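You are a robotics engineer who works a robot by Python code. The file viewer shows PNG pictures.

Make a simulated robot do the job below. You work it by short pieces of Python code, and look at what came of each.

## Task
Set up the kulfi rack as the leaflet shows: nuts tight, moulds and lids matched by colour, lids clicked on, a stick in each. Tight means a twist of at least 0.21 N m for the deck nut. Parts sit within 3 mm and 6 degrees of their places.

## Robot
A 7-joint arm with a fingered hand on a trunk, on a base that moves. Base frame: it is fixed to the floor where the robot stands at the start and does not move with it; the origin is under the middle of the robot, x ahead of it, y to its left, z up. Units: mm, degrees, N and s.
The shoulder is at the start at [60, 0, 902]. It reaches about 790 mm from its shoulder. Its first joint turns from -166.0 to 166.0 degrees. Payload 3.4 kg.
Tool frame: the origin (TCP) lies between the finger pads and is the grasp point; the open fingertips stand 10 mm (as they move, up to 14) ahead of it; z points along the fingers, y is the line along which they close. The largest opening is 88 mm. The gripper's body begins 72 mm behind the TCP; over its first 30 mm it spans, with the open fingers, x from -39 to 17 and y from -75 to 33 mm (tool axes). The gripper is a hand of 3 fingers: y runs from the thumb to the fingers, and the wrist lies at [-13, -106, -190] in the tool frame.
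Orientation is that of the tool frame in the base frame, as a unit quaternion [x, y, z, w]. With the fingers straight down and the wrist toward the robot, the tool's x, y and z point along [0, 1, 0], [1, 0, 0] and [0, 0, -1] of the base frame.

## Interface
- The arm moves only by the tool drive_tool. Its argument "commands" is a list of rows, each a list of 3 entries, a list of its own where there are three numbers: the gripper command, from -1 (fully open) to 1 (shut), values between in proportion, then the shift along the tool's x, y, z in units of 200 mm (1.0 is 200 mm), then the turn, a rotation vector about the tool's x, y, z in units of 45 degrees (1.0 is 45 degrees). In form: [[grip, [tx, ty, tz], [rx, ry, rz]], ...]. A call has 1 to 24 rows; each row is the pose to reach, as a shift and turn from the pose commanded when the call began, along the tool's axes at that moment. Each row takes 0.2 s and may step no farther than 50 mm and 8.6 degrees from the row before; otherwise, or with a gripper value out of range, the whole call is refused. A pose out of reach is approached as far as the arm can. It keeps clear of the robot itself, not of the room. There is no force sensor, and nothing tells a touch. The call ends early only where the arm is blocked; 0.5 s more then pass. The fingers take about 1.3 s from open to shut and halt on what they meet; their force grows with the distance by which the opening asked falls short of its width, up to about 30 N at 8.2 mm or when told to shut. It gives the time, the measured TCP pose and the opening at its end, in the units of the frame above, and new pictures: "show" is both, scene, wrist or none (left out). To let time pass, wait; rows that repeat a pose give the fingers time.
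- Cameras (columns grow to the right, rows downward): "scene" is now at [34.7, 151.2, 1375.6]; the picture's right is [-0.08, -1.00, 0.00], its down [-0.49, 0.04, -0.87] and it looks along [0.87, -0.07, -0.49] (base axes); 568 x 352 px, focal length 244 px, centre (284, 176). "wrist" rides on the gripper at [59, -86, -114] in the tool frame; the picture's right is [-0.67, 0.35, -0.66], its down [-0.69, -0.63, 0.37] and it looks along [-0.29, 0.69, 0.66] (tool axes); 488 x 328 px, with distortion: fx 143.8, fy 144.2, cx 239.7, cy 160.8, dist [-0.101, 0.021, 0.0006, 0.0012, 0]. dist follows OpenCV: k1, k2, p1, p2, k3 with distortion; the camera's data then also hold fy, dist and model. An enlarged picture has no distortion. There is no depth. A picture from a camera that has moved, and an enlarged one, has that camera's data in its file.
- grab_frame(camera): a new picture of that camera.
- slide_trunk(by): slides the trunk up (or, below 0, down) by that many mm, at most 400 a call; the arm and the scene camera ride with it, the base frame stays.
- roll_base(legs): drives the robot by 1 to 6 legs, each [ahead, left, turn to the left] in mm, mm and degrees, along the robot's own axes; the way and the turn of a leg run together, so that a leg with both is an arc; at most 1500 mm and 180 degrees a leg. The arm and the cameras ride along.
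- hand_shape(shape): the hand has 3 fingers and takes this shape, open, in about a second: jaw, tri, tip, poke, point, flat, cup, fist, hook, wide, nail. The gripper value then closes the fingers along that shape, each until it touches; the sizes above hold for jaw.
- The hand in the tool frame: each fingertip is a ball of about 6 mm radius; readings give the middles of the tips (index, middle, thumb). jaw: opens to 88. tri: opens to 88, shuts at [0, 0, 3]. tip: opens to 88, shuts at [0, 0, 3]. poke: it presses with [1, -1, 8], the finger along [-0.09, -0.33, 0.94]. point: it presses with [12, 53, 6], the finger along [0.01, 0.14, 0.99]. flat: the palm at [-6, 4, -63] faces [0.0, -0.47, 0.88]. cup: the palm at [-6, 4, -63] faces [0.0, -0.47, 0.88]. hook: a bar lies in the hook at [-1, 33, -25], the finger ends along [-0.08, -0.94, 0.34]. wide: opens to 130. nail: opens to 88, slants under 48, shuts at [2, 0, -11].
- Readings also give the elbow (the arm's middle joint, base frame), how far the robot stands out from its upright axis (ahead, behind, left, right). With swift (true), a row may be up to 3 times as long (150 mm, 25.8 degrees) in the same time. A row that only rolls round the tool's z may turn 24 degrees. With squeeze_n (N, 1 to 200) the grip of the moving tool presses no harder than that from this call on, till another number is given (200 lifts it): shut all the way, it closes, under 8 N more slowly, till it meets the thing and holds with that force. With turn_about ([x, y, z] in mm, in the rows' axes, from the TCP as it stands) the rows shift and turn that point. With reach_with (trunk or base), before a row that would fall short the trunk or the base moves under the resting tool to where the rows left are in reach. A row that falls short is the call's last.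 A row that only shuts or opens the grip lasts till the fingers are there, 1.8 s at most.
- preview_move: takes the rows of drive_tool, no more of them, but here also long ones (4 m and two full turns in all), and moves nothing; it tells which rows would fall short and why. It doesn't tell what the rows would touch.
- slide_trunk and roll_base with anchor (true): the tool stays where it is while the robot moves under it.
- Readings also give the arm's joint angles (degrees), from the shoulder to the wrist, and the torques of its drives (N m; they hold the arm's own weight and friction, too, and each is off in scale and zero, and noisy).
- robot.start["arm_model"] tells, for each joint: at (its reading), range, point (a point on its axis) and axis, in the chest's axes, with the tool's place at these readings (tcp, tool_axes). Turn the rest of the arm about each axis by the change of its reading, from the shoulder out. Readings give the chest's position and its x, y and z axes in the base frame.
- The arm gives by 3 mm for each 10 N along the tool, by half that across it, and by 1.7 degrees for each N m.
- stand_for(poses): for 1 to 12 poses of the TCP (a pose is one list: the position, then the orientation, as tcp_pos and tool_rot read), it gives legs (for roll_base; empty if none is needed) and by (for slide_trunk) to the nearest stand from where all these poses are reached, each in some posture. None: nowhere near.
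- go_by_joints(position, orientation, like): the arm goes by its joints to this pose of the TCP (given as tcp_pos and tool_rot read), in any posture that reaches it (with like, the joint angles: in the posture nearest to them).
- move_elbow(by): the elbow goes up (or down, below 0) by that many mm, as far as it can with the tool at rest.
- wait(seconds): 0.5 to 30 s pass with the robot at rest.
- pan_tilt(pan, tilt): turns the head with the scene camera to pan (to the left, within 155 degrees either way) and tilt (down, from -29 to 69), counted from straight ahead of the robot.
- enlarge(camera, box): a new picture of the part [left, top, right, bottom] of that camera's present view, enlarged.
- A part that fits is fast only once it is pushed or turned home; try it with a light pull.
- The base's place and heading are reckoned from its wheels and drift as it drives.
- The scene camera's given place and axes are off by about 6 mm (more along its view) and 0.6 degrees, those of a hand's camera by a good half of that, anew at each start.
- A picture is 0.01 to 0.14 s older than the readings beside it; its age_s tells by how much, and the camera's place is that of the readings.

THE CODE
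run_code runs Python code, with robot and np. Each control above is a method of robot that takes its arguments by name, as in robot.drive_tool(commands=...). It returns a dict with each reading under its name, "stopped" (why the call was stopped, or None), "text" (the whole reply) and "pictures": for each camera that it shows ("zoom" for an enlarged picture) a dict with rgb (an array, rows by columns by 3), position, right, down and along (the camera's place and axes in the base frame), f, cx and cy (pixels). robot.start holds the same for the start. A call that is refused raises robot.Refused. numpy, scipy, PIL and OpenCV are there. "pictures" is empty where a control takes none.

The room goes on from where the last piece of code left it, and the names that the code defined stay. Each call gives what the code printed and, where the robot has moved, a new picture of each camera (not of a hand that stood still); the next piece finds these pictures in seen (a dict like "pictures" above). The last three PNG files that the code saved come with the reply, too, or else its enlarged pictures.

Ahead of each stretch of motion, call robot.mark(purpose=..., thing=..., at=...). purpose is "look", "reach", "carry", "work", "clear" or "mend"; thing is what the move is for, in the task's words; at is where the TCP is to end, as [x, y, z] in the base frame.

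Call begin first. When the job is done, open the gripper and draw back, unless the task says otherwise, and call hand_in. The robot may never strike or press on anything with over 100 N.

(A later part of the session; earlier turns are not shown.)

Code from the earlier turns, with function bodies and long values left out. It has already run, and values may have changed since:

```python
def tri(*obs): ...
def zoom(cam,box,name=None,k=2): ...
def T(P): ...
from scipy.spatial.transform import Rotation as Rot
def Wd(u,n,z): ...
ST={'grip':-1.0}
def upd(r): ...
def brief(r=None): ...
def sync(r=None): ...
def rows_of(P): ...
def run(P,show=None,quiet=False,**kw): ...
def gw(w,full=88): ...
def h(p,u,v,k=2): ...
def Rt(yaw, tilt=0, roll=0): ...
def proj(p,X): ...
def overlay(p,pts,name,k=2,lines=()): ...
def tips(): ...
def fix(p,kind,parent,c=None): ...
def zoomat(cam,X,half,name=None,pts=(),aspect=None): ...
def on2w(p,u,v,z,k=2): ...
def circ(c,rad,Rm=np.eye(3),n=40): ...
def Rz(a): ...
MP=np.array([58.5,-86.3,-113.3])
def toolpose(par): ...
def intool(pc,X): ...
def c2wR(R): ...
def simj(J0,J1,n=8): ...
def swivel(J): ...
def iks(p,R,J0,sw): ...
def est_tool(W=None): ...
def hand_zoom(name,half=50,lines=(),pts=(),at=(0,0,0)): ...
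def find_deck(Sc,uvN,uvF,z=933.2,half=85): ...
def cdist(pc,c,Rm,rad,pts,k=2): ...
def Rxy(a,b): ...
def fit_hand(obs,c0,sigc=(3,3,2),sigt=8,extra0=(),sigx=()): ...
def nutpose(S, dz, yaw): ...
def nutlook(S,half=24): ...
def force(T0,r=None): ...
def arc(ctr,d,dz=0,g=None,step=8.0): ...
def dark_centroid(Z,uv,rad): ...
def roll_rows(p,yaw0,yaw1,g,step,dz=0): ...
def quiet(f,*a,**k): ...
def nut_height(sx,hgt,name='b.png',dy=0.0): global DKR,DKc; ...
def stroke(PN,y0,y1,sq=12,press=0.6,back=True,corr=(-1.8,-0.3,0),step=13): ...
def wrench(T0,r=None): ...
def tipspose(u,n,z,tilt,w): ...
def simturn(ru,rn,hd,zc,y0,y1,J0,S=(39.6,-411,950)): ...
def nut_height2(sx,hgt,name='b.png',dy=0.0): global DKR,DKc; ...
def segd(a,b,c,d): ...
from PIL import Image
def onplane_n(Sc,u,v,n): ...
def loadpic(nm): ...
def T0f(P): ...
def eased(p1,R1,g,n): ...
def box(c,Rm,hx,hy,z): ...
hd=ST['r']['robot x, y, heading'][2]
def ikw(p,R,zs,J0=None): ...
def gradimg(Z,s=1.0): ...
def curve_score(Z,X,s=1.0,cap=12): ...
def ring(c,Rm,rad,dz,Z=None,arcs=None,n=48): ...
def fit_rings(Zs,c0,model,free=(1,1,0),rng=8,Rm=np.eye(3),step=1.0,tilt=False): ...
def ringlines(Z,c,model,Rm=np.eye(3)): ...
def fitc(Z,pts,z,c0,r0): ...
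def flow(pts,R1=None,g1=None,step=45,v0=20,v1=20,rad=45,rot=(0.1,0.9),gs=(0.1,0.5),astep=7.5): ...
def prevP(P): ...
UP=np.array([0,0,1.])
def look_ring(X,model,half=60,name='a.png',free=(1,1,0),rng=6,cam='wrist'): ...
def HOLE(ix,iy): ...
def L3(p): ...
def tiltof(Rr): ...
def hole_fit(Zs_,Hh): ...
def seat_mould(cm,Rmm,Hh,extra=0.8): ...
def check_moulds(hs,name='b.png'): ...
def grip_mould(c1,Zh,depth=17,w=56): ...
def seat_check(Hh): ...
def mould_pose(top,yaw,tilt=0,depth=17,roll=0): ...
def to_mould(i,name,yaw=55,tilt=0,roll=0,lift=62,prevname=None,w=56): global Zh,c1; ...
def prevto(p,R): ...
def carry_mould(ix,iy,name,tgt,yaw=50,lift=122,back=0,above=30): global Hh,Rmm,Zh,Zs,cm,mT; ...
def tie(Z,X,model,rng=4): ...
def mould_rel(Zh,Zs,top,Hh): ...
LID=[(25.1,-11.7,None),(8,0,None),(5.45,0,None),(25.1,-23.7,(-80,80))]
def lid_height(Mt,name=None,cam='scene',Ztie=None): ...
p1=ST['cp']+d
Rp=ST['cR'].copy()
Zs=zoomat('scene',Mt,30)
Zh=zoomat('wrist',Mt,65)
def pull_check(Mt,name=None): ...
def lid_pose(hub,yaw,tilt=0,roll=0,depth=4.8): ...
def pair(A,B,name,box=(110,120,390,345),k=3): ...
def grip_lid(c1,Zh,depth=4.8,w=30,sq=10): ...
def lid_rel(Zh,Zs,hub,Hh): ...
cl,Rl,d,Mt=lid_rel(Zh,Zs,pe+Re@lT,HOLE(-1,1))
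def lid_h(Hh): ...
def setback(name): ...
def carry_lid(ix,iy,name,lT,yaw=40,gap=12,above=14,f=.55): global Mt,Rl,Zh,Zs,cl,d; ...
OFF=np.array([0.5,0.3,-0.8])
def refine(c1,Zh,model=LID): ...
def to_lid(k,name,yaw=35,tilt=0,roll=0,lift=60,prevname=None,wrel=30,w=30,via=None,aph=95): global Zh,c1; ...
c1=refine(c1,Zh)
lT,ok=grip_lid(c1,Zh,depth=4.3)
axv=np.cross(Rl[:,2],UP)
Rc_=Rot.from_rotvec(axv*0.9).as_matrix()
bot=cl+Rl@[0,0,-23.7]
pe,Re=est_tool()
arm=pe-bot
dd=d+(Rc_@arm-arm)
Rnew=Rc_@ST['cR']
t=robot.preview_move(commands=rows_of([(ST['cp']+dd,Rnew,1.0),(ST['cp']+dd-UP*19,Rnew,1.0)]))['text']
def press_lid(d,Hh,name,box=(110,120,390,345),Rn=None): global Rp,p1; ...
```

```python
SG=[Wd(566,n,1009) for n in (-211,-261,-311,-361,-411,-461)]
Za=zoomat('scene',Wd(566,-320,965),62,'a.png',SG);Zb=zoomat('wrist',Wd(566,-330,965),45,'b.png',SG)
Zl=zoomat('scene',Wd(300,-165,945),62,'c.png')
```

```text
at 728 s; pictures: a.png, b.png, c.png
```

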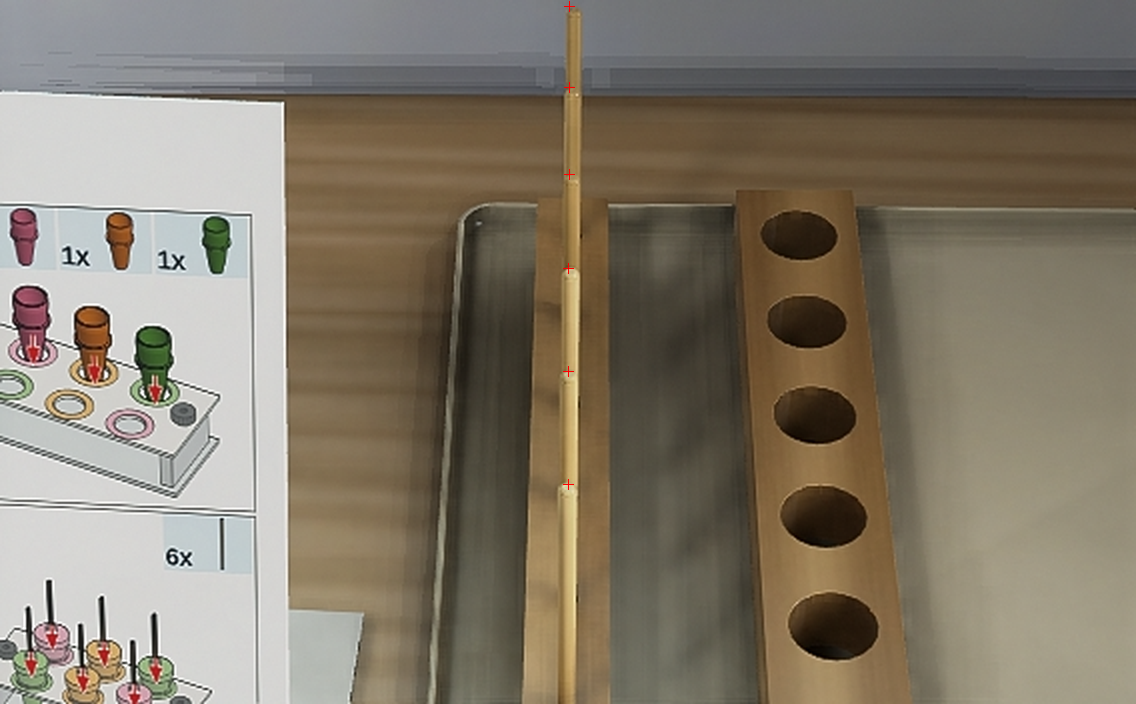

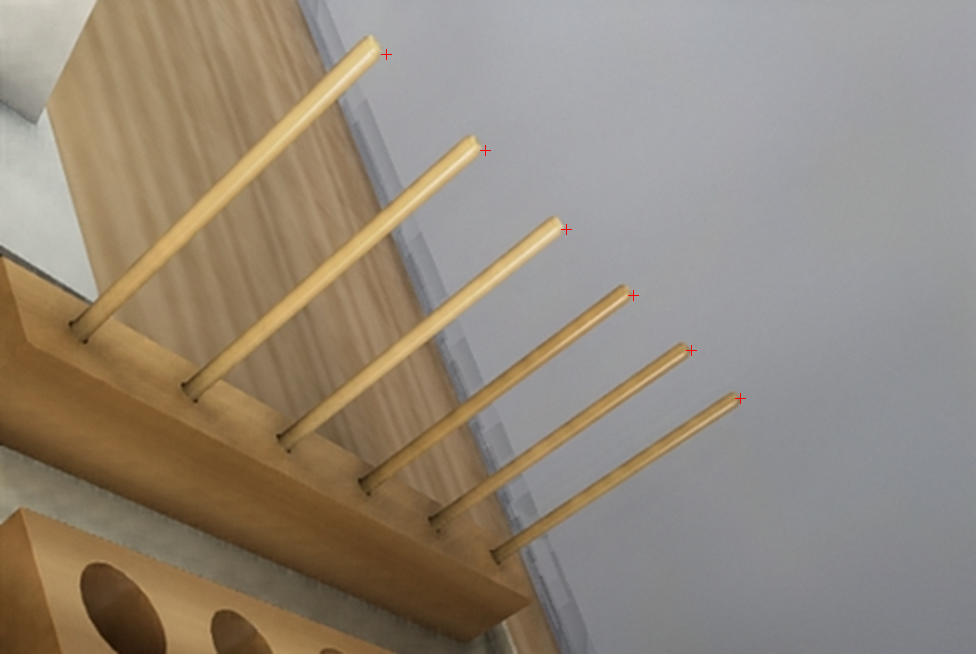

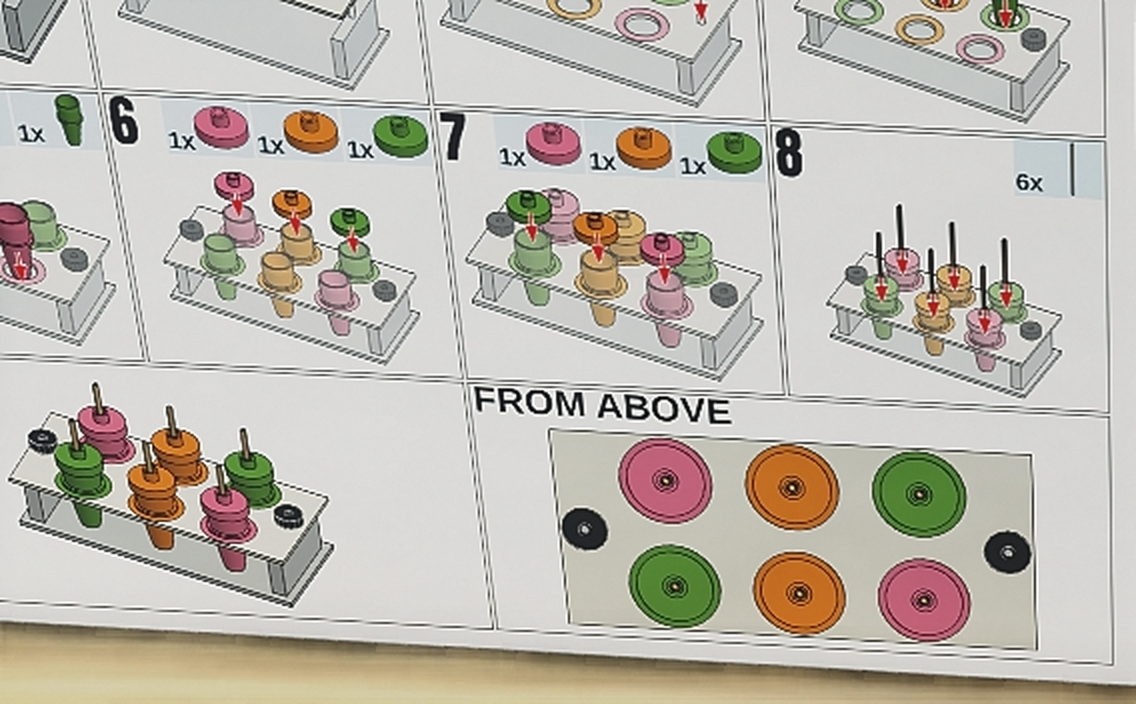

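```python
sa=[(568,490),(569,377),(570,274),(572,180),(573,93),(574,11)];sb=[(375,42),(475,141),(558,222),(627,290),(686,348),(736,398)]
sbase=[(79,333),(191,392),(285,443),(367,486),(436,523),(498,556)]
SP=[]
for a,b,bb in zip(sa,sb,sbase):
    x=tri(h(Za,*a),h(Zb,*b));x=x[0] if isinstance(x,tuple) else x;SP.append(np.array(x));print(T(x),T(on2w(Zb,*bb,901.5)))
zs=ST['r']['chest position'][2]
def stick_pose(top,yaw,tilt=0,roll=0,depth=13):
    R=Rt(hd+yaw,tilt,roll);return np.array(top)-UP*depth-R@np.array([0,-0.8,3.]),R
for zs_ in (zs,1117):
  print(zs_)
  for i,yw,tl,rl in [(0,25,0,0),(2,25,0,0),(3,25,0,0),(4,20,0,0),(4,25,5,-10),(5,20,10,0),(5,30,5,-15),(5,35,5,-25),(5,20,14,0)]:
    p,R=stick_pose(SP[i],yw,tl,rl);print(i,yw,tl,rl,np.round(ikw(p,R,zs_)[0]),np.round(ikw(p+UP*42,R,zs_)[0]),'cam',T(p+R@MP).round())
```

```text
[ 565.36 -207.16 1009.5 ] [ 566.13 -206.44  901.5 ]
[ 565.59 -257.08 1009.3 ] [ 565.83 -256.73  901.5 ]
[ 565.93 -306.91 1009.28] [ 566.29 -306.44  901.5 ]
[ 566.61 -356.38 1009.26] [ 565.93 -357.67  901.5 ]
[ 567.06 -406.37 1009.16] [ 566.07 -407.32  901.5 ]
[ 567.33 -457.12 1008.96] [ 566.06 -458.56  901.5 ]
1050.1
0 25 0 0 371.0 389.0 cam [ 549. -105. 1113.]
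2 25 0 0 462.0 476.0 cam [ 549. -205. 1113.]
3 25 0 0 508.0 521.0 cam [ 550. -254. 1113.]
4 20 0 0 552.0 564.0 cam [ 542. -306. 1112.]
4 25 5 -10 530.0 541.0 cam [ 537. -288. 1093.]
5 20 10 0 565.0 575.0 cam [ 549. -339. 1096.]
5 30 5 -15 573.0 584.0 cam [ 540. -333. 1085.]
5 35 5 -25 561.0 571.0 cam [ 537. -323. 1069.]
5 20 14 0 552.0 562.0 cam [ 551. -333. 1088.]
1117
0 25 0 0 352.0 363.0 cam [ 549. -105. 1113.]
2 25 0 0 446.0 455.0 cam [ 549. -205. 1113.]
3 25 0 0 494.0 502.0 cam [ 550. -254. 1113.]
4 20 0 0 539.0 546.0 cam [ 542. -306. 1112.]
4 25 5 -10 517.0 524.0 cam [ 537. -288. 1093.]
5 20 10 0 555.0 560.0 cam [ 549. -339. 1096.]
5 30 5 -15 562.0 568.0 cam [ 540. -333. 1085.]
5 35 5 -25 551.0 556.0 cam [ 537. -323. 1069.]
5 20 14 0 543.0 548.0 cam [ 551. -333. 1088.]
at 728 s; pictures: none, as the robot has not moved
```

```python
def prevto(wps):
    P=[(p+OFF,R,ST['grip']) for p,R in wps]
    t=robot.preview_move(commands=rows_of(P))['text'];print(t.split('fingertips at')[0].strip())
for i,yw,tl,rl in [(0,25,0,0),(2,25,0,0),(3,25,0,0),(3,40,0,-10),(4,25,3,-10),(4,45,3,-20),(5,45,4,-28),(5,60,4,-32),(5,20,14,0)]:
    p,R=stick_pose(SP[i],yw,tl,rl);print(i,yw,tl,rl,np.round(ikw(p,R,zs)[0]),end=' ')
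    prevto([(ST['cp']+UP*50,ST['cR']),(p+UP*30,R),(p,R),(p+UP*42,R)])
```

```text
0 25 0 0 371.0 every row is in reach
2 25 0 0 462.0 every row is in reach
3 25 0 0 508.0 every row is in reach
3 40 0 -10 505.0 every row is in reach
4 25 3 -10 537.0 would fall short: row 2, 4 (row 2: joint 1 at its end (1 is at the shoulder); short by 4.0 mm and 0.0 degrees; another posture of the arm reaches the last pose; with reach_with the robot looks for a place from which the rows are in reach)
4 45 3 -20 526.0 every row is in reach
5 45 4 -28 557.0 would fall short: row 2, 3, 4 (row 2: joint 1 at its end (1 is at the shoulder); short by 22.0 mm and 1.0 degrees; another posture of the arm reaches the last pose; with reach_with the robot looks for a place from which the rows are in reach)
5 60 4 -32 551.0 would fall short: row 2, 3, 4 (row 2: joint 1 at its end (1 is at the shoulder); short by 9.0 mm and 1.0 degrees; another posture of the arm reaches the last pose; with reach_with the robot looks for a place from which the rows are in reach)
5 20 14 0 552.0 would fall short: row 2, 4 (row 2: joint 1 at its end (1 is at the shoulder); short by 9.0 mm and 0.0 degrees; another posture of the arm reaches the last pose; with reach_with the robot looks for a place from which the rows are in reach)
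at 728 s; pictures: scene, wrist
```

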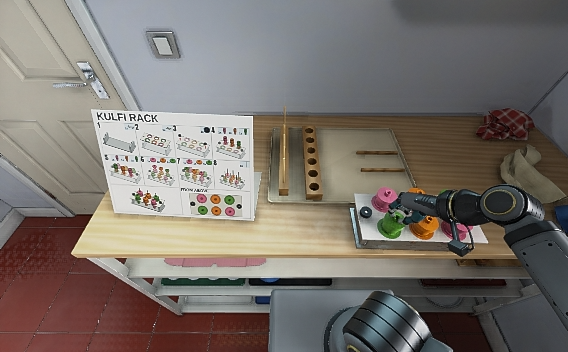

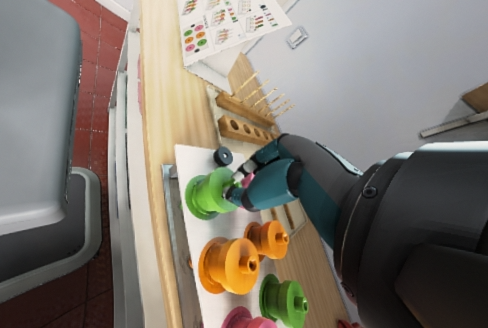

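```python
setback('green lid')
robot.mark(purpose='clear',thing='green lid',at=L3(ST['cp']+UP*66))
run([(ST['cp'],ST['cR'],gw(34))],quiet=True);print(ST['r']['fingertips'])
cpo=ST['cp']-ST['p']
r=upd(robot.slide_trunk(by=66));sync(r);brief();OFF=np.zeros(3)
def to_stick(i,yaw=25,tilt=0,roll=0,lift=None,via=None,w=22,aph=52):
    global Zh,Zs
    pg,Rg=stick_pose(SP[i],yaw,tilt,roll);pg=pg+OFF;p0=ST['cp'].copy()
    pts=([p0+UP*lift] if lift else [])+([via] if via is not None else [])+[pg+UP*aph,pg+UP*27]
    P=flow(pts,Rg,gw(w),v0=16,v1=14,rad=([min(25,lift*.55)] if lift else [])+[50]*(via is not None)+[22],rot=(.15,.8),gs=(.3,0))
    t=robot.preview_move(commands=rows_of(P[:22]+[(pg,Rg,gw(w)),(pg+UP*42,Rg,gw(w))]))['text']
    if 'every row' not in t: print(t);return False
    robot.mark(purpose='reach',thing='stick',at=L3(pg-OFF))
    run(P);print(ST['r']['fingertips'],T(ST['r']['elbow']),ST['cp']-est_tool()[0])
    Zh=zoomat('wrist',SP[i]-UP*15,50);Zs=zoomat('scene',SP[i]-UP*5,20)
    for Z_,nm in((Zh,'a.png'),(Zs,'b.png')): overlay(Z_,tips()[::2]+[SP[i]],nm,lines=sticklines(Z_,SP[i],SP[i]-UP*107))
    return True
def sticksil(Z,a,b,rad=3.0,n=40,f0=0.04,f1=.97):
    ax=(b-a)/np.linalg.norm(b-a);P=a+np.outer(np.linspace(f0,f1,n),b-a);s=np.cross(ax,(a+b)/2-Z['position']);s/=np.linalg.norm(s)
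    return P+s*rad,P-s*rad
def sticklines(Z,a,b,rad=3.0):
    l1,l2=sticksil(Z,a,b,rad,n=2,f0=0,f1=1);return [list(l1),list(l2),circ(a,rad),circ(b,rad)]
to_stick(0)
```

```text
[[-0.6, 25.1, 3.6], [-8.6, -2.6, -40.1], [-0.2, -25.2, 2.9]]
t 730.9 tcp [1045.3, -386.8, 1046.9] tab [ 839.6   -31.59 1046.9 ] w 34.8 stop None J [-41.9, -66.5, -69.6, 135.9, -29.3, 55.7, -51.9]
t 734.2 tcp [809.5, -162.1, 1025.1] tab [ 564.82 -206.48 1025.1 ] w 23.1 stop None J [-141.8, -15.6, -120.1, 117.1, -25.2, 19.5, 12.1]
["joints allow a turn about the tool's z of: [90.0, -120.0]"]
[[0.2, 17.8, 3.0], [-7.8, -3.8, -39.5], [-0.9, -17.4, 2.1]] [ 754.32  127.39 1362.4 ] [1.11 1.2  1.58]
at 734 s; pictures: scene, wrist, a.png, b.png
```

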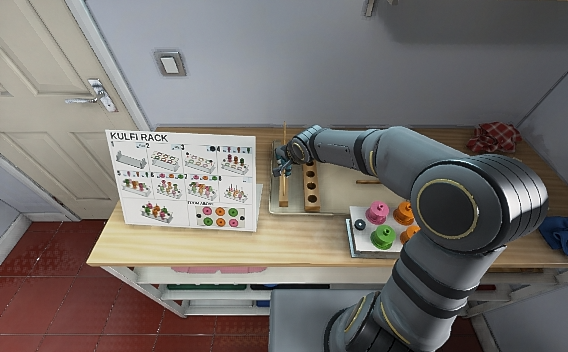

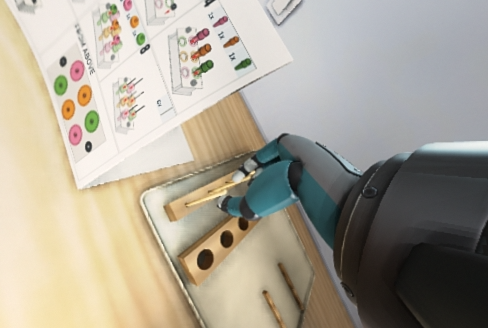

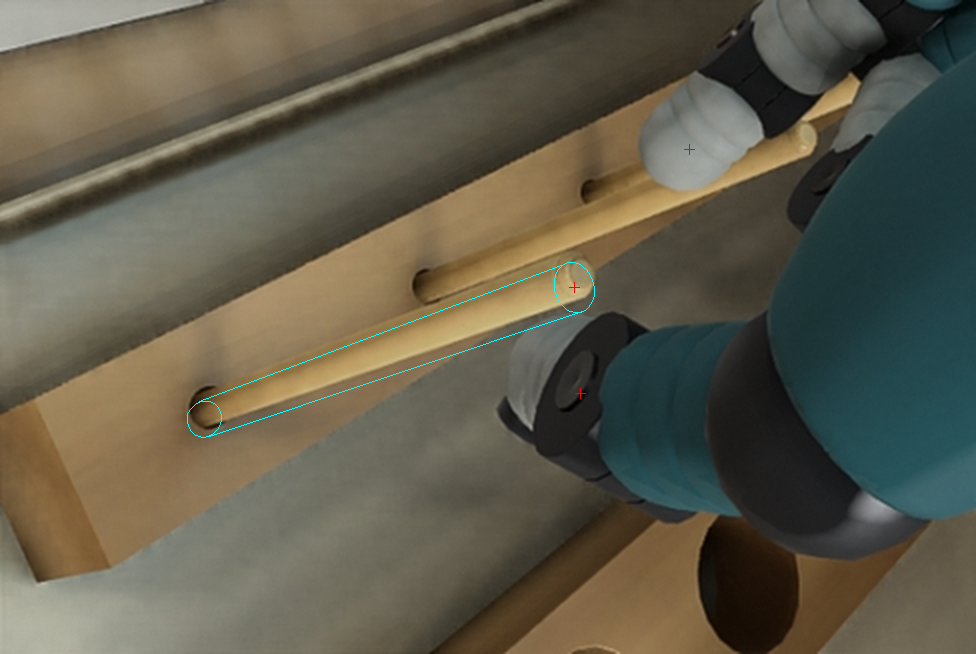

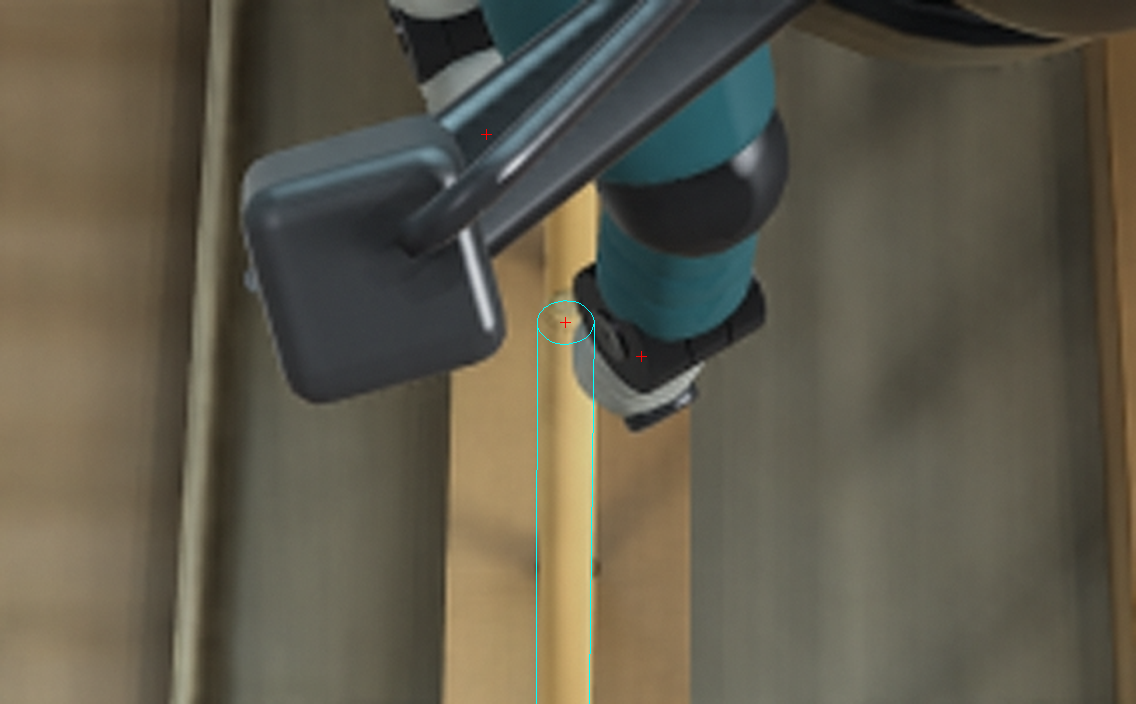

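```python
def grip_stick(px,i,w=22,sq=8,depth=13):
    global Zh
    X=on2w(Zh,*px,1009.3);nt=intool(Zh,X);tgt=np.array([0,-0.8,3.])+ST['cR'].T@UP*depth;print('top in tool',nt,X-SP[i])
    pgc=ST['cp']+ST['cR']@(nt-tgt);dz=ST['cp'][2]-pgc[2]
    run([(pgc+UP*dz*.55,ST['cR'],gw(w)),(pgc+UP*dz*.15,ST['cR'],gw(w)),(pgc,ST['cR'],gw(w)),(pgc,ST['cR'],1.0)],squeeze_n=sq,quiet=True)
    print('grip',ST['r']['grip_width'],ST['r']['fingertips'],ST['cp']-ST['p'])
    Zh=zoomat('wrist',X-UP*40,55);overlay(Zh,tips()[::2],'a.png',lines=sticklines(Zh,X,X-UP*107));return tgt,X
tgt,X=grip_stick((577,277),0)
Zs=zoomat('scene',X-UP*30,25);overlay(Zs,tips()[::2],'b.png',lines=sticklines(Zs,X,X-UP*107))
```

```text
top in tool [-1.63  1.32 15.45] [-0.66  1.39 -0.2 ]
grip 0.0 [[0.8, 3.1, 2.8], [-8.0, -2.5, -44.9], [-0.5, -9.7, 2.6]] [ 0.02  1.88 -0.25]
at 737 s; pictures: scene, wrist, a.png, b.png
```

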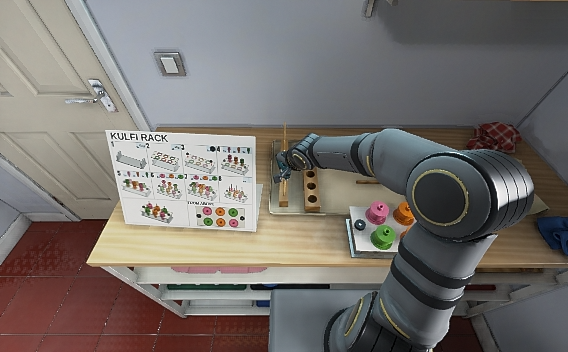

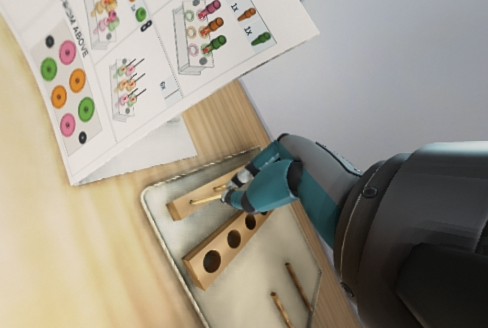

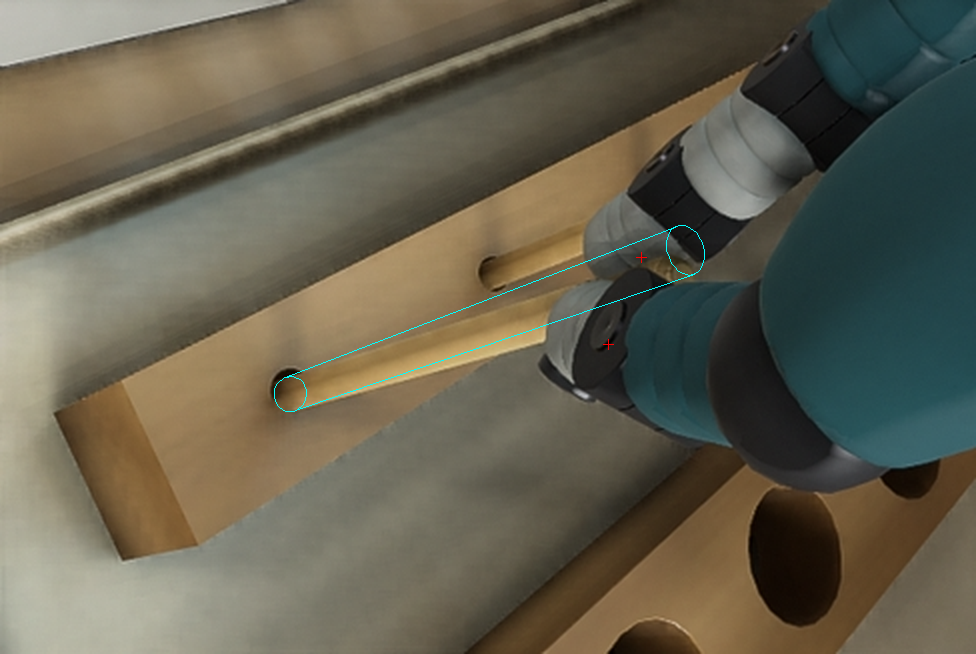

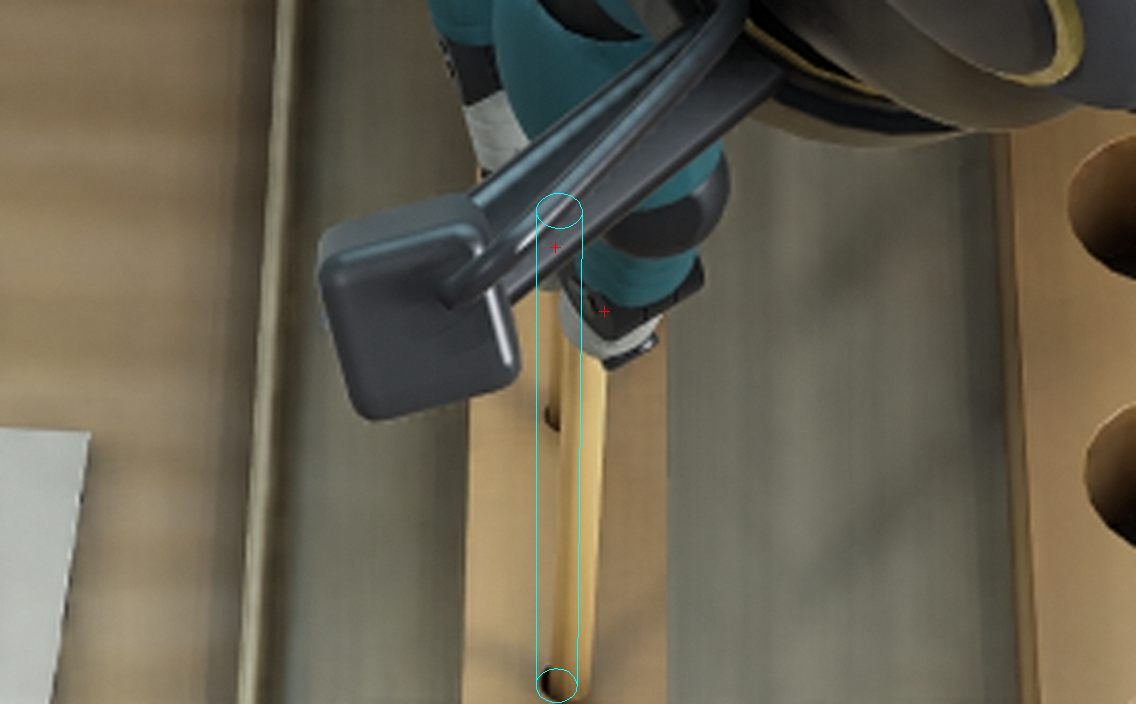

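```python
SL=143.
def carry_stick(ix,iy,tgt,yaw=25,gap=10,f=.6,lift=62):
    global Zh,Zs,Hb,stop_,sbot
    y0=np.degrees(np.arctan2(ST['cR'][1,1],ST['cR'][0,1]));Rp=Rz(hd+yaw-y0)@ST['cR']
    sT=tgt+[-.7,-2,0];Hh=HOLE(ix,iy);Hb=Hh+UP*51.0;ph=Hb+UP*(gap+SL)-Rp@sT+OFF
    p0=ST['cp'].copy();mid=p0*(1-f)+ph*f;mid[2]=ph[2]+5
    P=flow([p0+UP*lift,mid,ph],Rp,None,v0=10,v1=10,step=40,rad=[22,50],rot=(.25,.88))
    t=robot.preview_move(commands=rows_of(P[:23]+[(ph-UP*(gap+106),Rp,1.0)]))['text']
    if 'every row' not in t: print(t);return False
    robot.mark(purpose='carry',thing='stick',at=L3(ph-UP*(gap+103)))
    r=run(P);print(ST['r']['fingertips'],ST['cp']-ST['p'],T(ST['r']['elbow']))
    pe,Re=est_tool();stop_=pe+Re@sT;sbot=stop_-UP*SL
    Zh=zoomat('wrist',Hb+UP*5,40);Zs=zoomat('scene',Hb+UP*10,24)
    for Z_,nm in((Zh,'a.png'),(Zs,'b.png')): overlay(Z_,[],nm,lines=sticklines(Z_,stop_,sbot)+ringlines(Z_,Hb,LID))
    return True
carry_stick(1,-1,tgt,yaw=20)
```

```text
t 740.6 tcp [1199.0, -416.6, 1127.3] tab [ 996.16  -32.05 1127.3 ] w 0.0 stop None J [-48.1, -61.1, -71.6, 103.7, -32.7, 71.1, -43.2]
["joints allow a turn about the tool's z of: [20.0, -80.0]"]
[[1.2, 2.4, 3.3], [-7.9, -1.8, -48.9], [-0.9, -4.7, 1.6]] [0.04 1.59 0.3 ] [ 907.67  337.82 1253.3 ]
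at 741 s; pictures: scene, wrist, a.png, b.png
```

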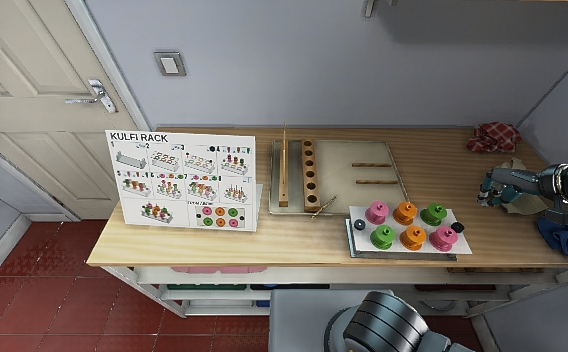

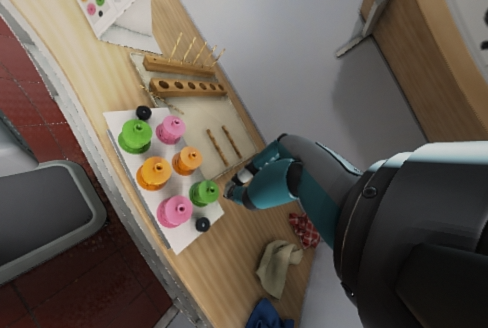

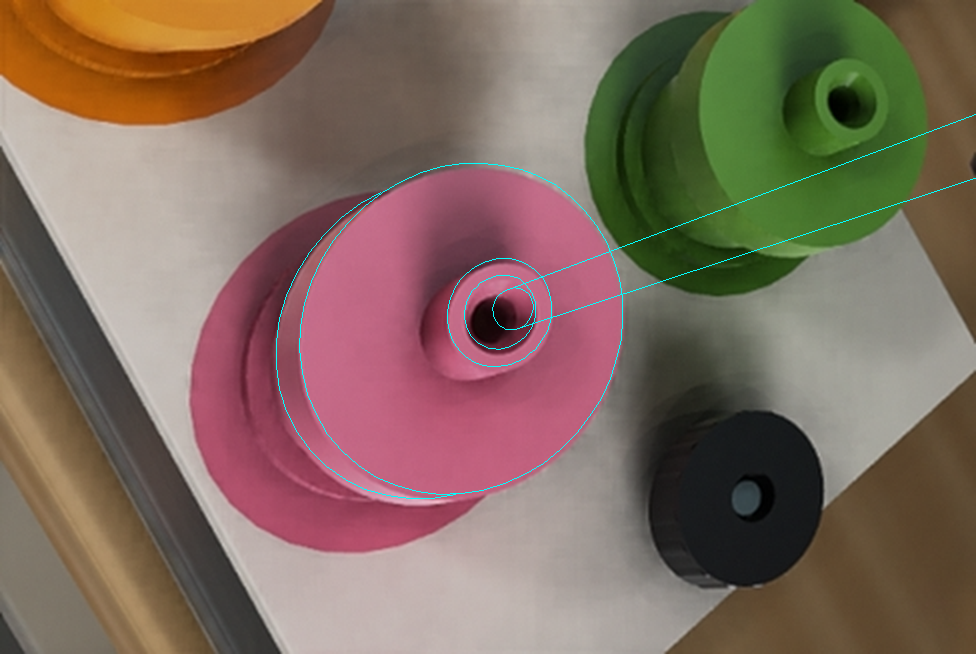

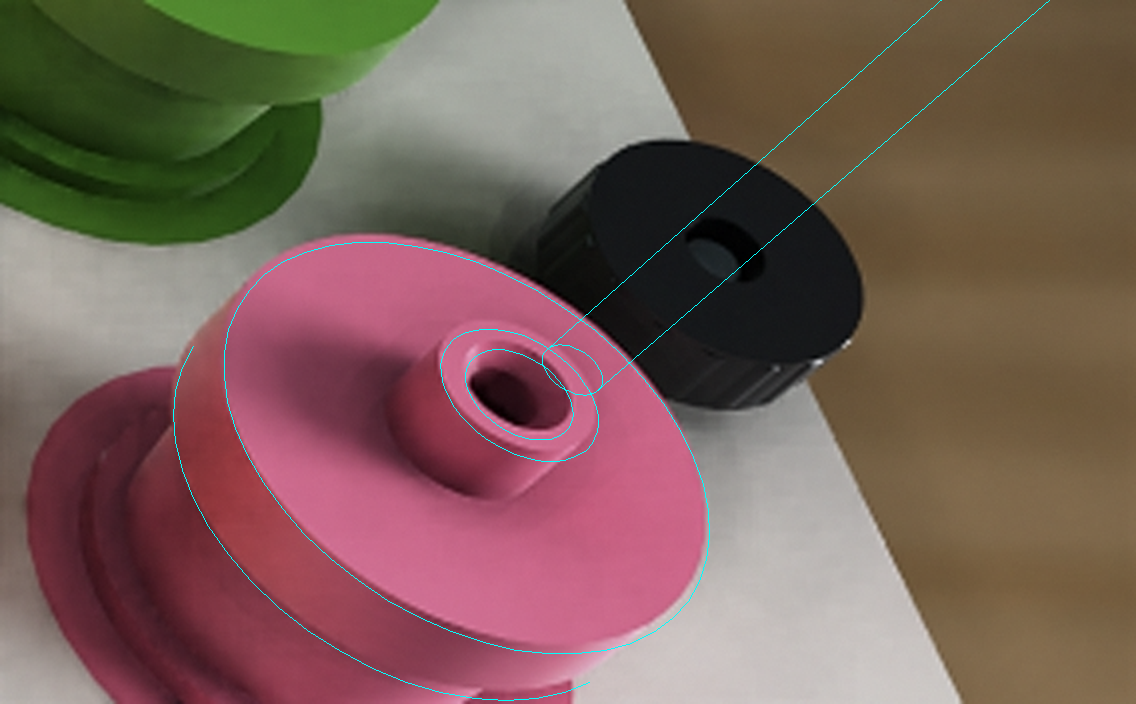

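```python
Zs=zoomat('scene',Wd(695,-170,872),36,'a.png');Zh=zoomat('wrist',Wd(695,-170,872),36,'b.png')
Zf=hand_zoom('c.png',half=28)
```

```text
at 741 s; pictures: a.png, b.png, c.png
```

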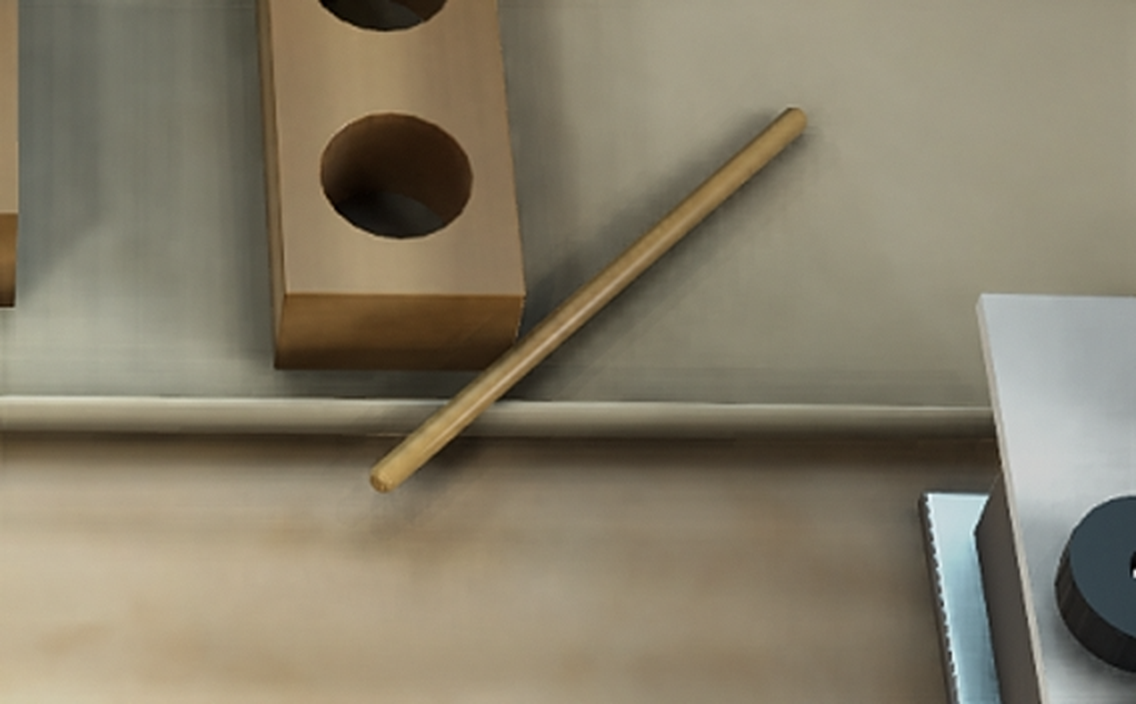

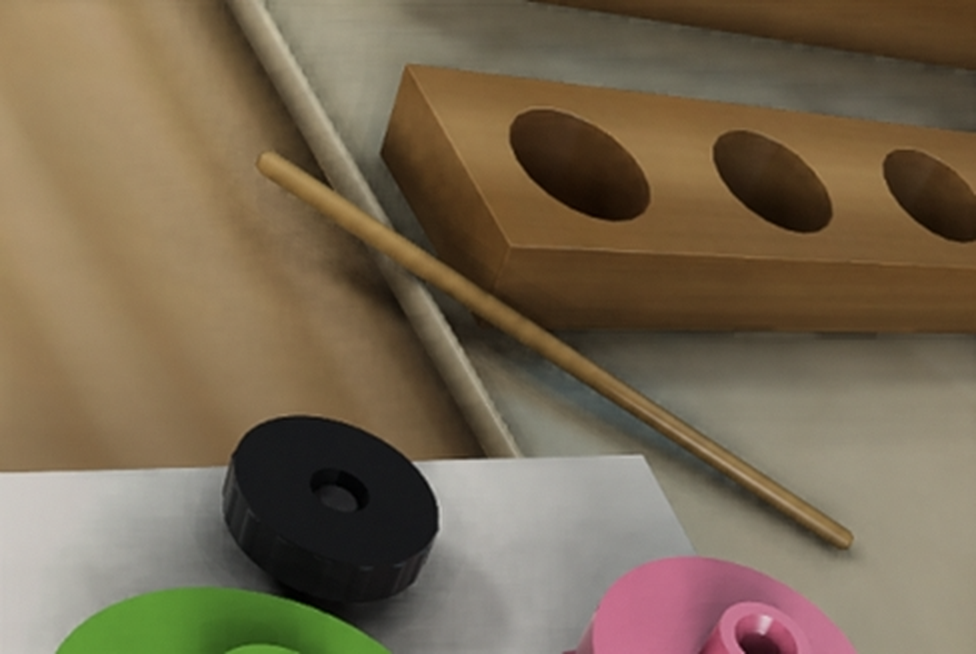

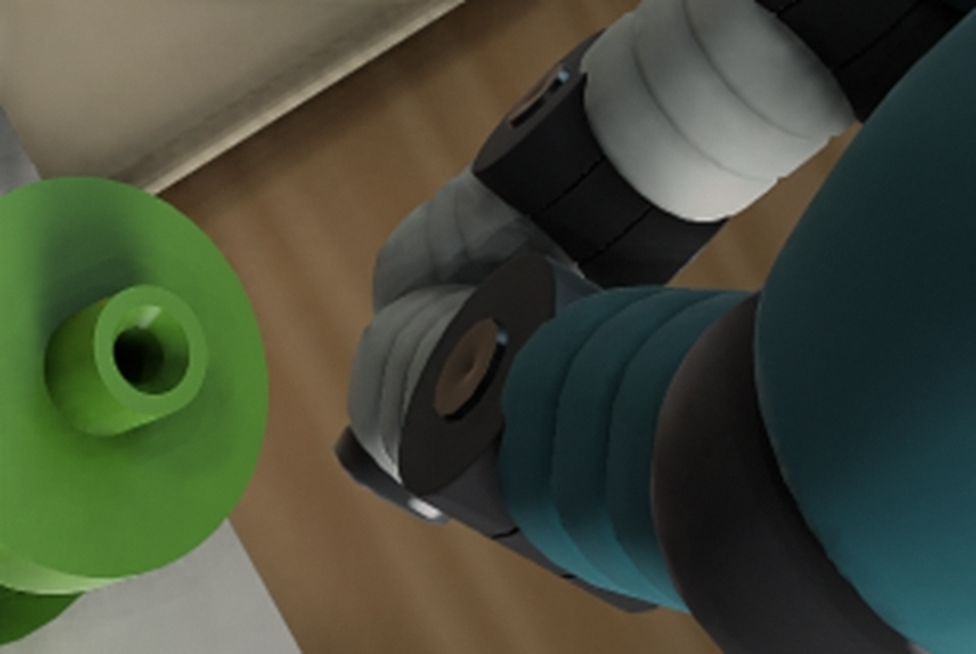

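```python
OFF=np.array([0,1.2,0.3])
pg,Rg=stick_pose(SP[1],10);pg=pg+OFF;p0=ST['cp'].copy()
P=flow([pg+UP*70,pg+UP*22,pg],Rg,gw(18),v0=20,v1=8,rad=[40,5],rot=(.15,.8),gs=(0,0));prevP(P)
robot.mark(purpose='reach',thing='stick',at=L3(pg-OFF))
run(P);print(ST['r']['fingertips'],ST['cp']-est_tool()[0])
def pinch_look(i):
    global Zh,Zs
    X=SP[i]-UP*13
    Zh=zoomat('wrist',X-UP*5,30);Zs=zoomat('scene',X-UP*8,14)
    def ball(Z,c,rad=6):
        v=c-Z['position'];v/=np.linalg.norm(v);a=np.cross(v,UP);a/=np.linalg.norm(a);return circ(c,rad,np.column_stack([a,np.cross(v,a),v]))
    for Z_,nm in((Zh,'a.png'),(Zs,'b.png')): overlay(Z_,[X],nm,lines=sticklines(Z_,SP[i],SP[i]-UP*107)+[ball(Z_,t) for t in tips()[::2]])
    print(intool(Zh,X))
pinch_look(1)
```

```text
every row is in reach
t 744.1 tcp [819.2, -111.6, 997.9] tab [ 564.58 -257.91  997.9 ] w 16.4 stop None J [-149.7, -33.2, -120.8, 107.1, -70.5, 32.6, 60.2]
["joints allow a turn about the tool's z of: [60.0, -110.0]"]
[[0.3, 15.3, 4.1], [-7.1, -3.1, -39.2], [-0.1, -15.8, 2.7]] [0.99 1.46 1.91]
[-1.14 -0.06  1.18]
at 744 s; pictures: scene, wrist, a.png, b.png
```

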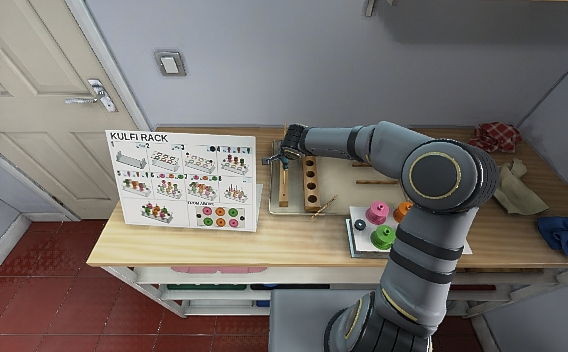

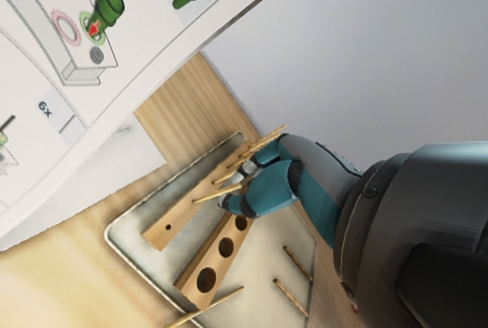

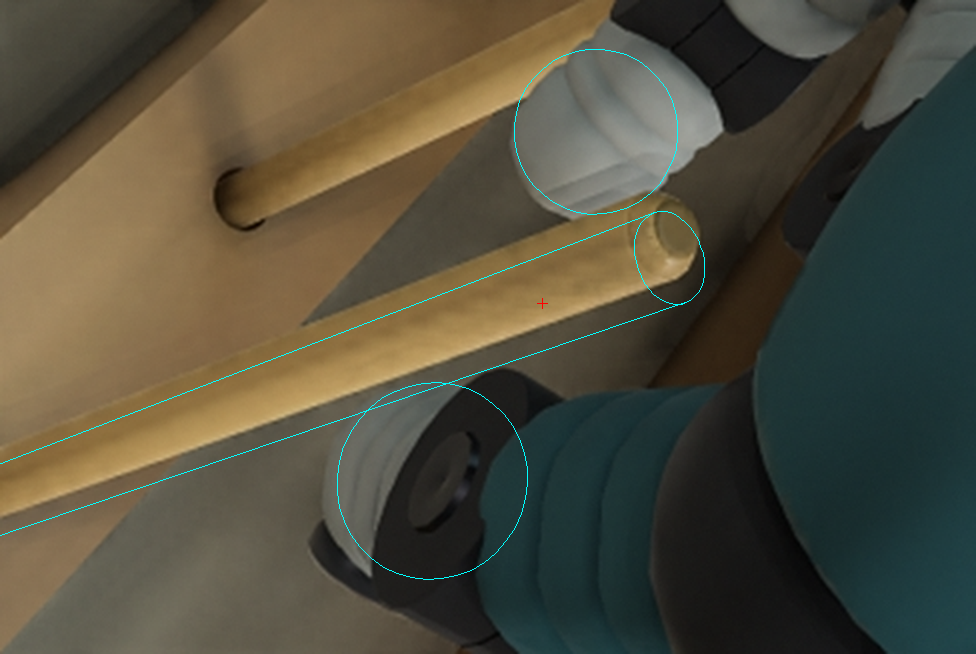

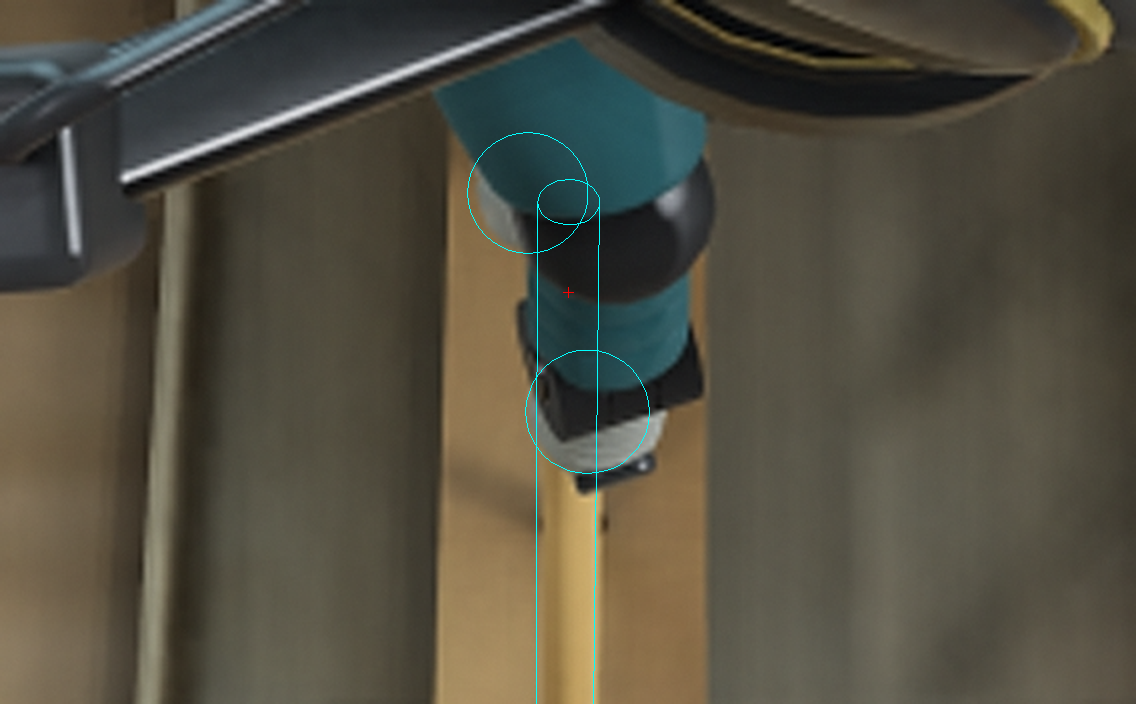

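```python
p1=ST['cp']+ST['cR']@np.array([-0.8,2.0,0])
run([(p1,ST['cR'],gw(12)),(p1,ST['cR'],gw(2.5))],squeeze_n=4);print(ST['r']['fingertips'])
pinch_look(1)
```

```text
t 745.5 tcp [820.5, -109.9, 999.2] tab [ 565.52 -259.82  999.2 ] w 1.4 stop None J [-148.8, -34.7, -119.4, 106.5, -72.0, 33.6, 60.4]
["joints allow a turn about the tool's z of: [60.0, -110.0]"]
[[1.5, 8.1, 4.0], [-7.1, -3.1, -39.2], [-0.2, -8.5, 3.3]]
[ 0.57 -3.88  2.  ]
at 746 s; pictures: scene, wrist, a.png, b.png
```

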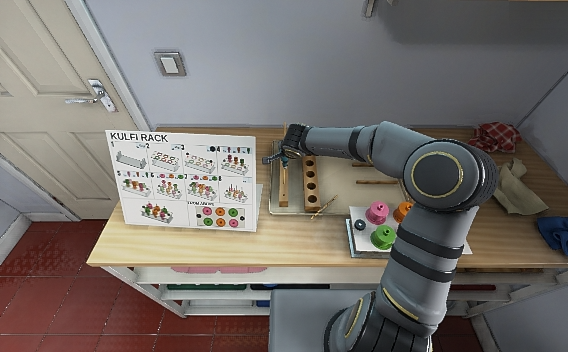

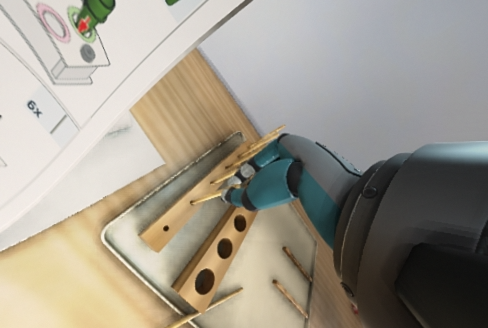

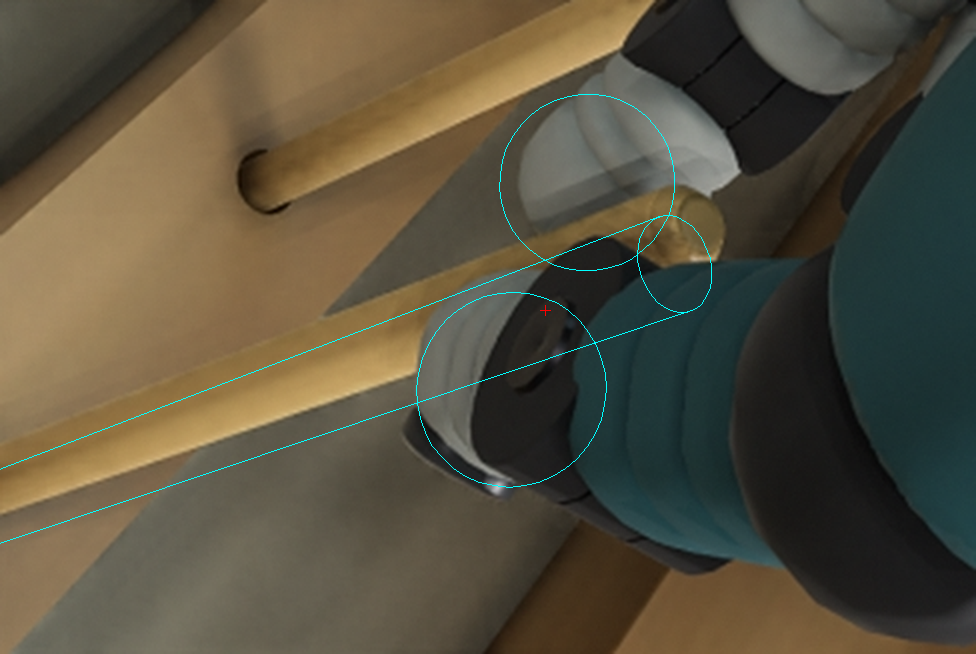

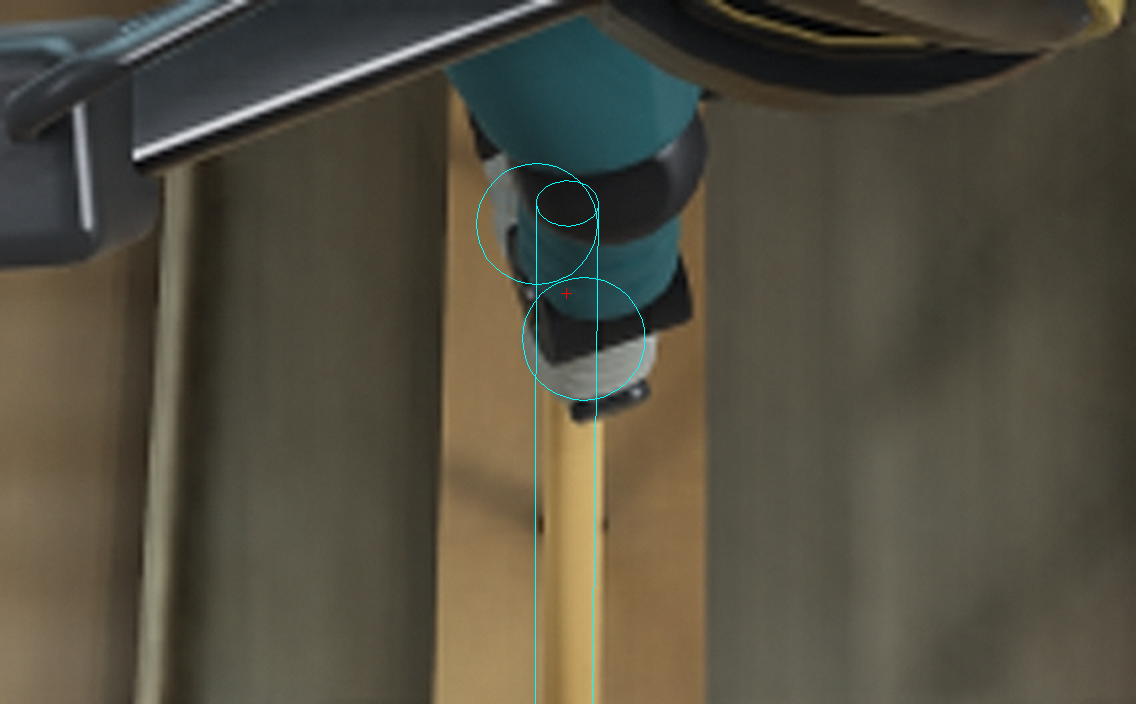

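```python
def hz(name,half=30,at=(0,0,5)):
    W=robot.grab_frame(camera='wrist')['pictures']['wrist'];u,v=proj(fix(W,'wrist',W),toolpose(W)[0]+toolpose(W)[1]@np.array(at,float))
    box=[round(u-half),round(v-half*328/488),round(u+half),round(v+half*328/488)]
    return box
BOX=hz(None,34,(0,0,12));print(BOX)
def hand_pic(): return zoom('wrist',BOX)['rgb']
A0=hand_pic()
robot.mark(purpose='carry',thing='stick',at=L3(ST['cp']+UP*20))
g=ST['grip'];p0=ST['cp'].copy()
run([(p0+UP*8,ST['cR'],g),(p0+UP*20,ST['cR'],g)]);print(ST['r']['fingertips'])
A1=hand_pic()
def side(ims,name,k=1.7):
    ims=[Image.fromarray(a).resize((int(a.shape[1]*k),int(a.shape[0]*k)),Image.LANCZOS) for a in ims]
    o=Image.new('RGB',(sum(i.width for i in ims),ims[0].height));x=0
    for i in ims: o.paste(i,(x,0));x+=i.width
    o.save(name)
side([A0,A1],'a.png')
```

```text
[191, 168, 259, 214]
t 746.6 tcp [820.6, -109.9, 1019.8] tab [ 565.62 -259.84 1019.8 ] w 2.2 stop None J [-146.3, -33.5, -115.8, 105.5, -67.9, 35.9, 56.4]
["joints allow a turn about the tool's z of: [60.0, -110.0]"]
[[1.5, 8.1, 4.0], [-7.1, -3.1, -39.2], [-0.2, -7.9, 2.4]]
at 747 s; pictures: scene, wrist, a.png
```

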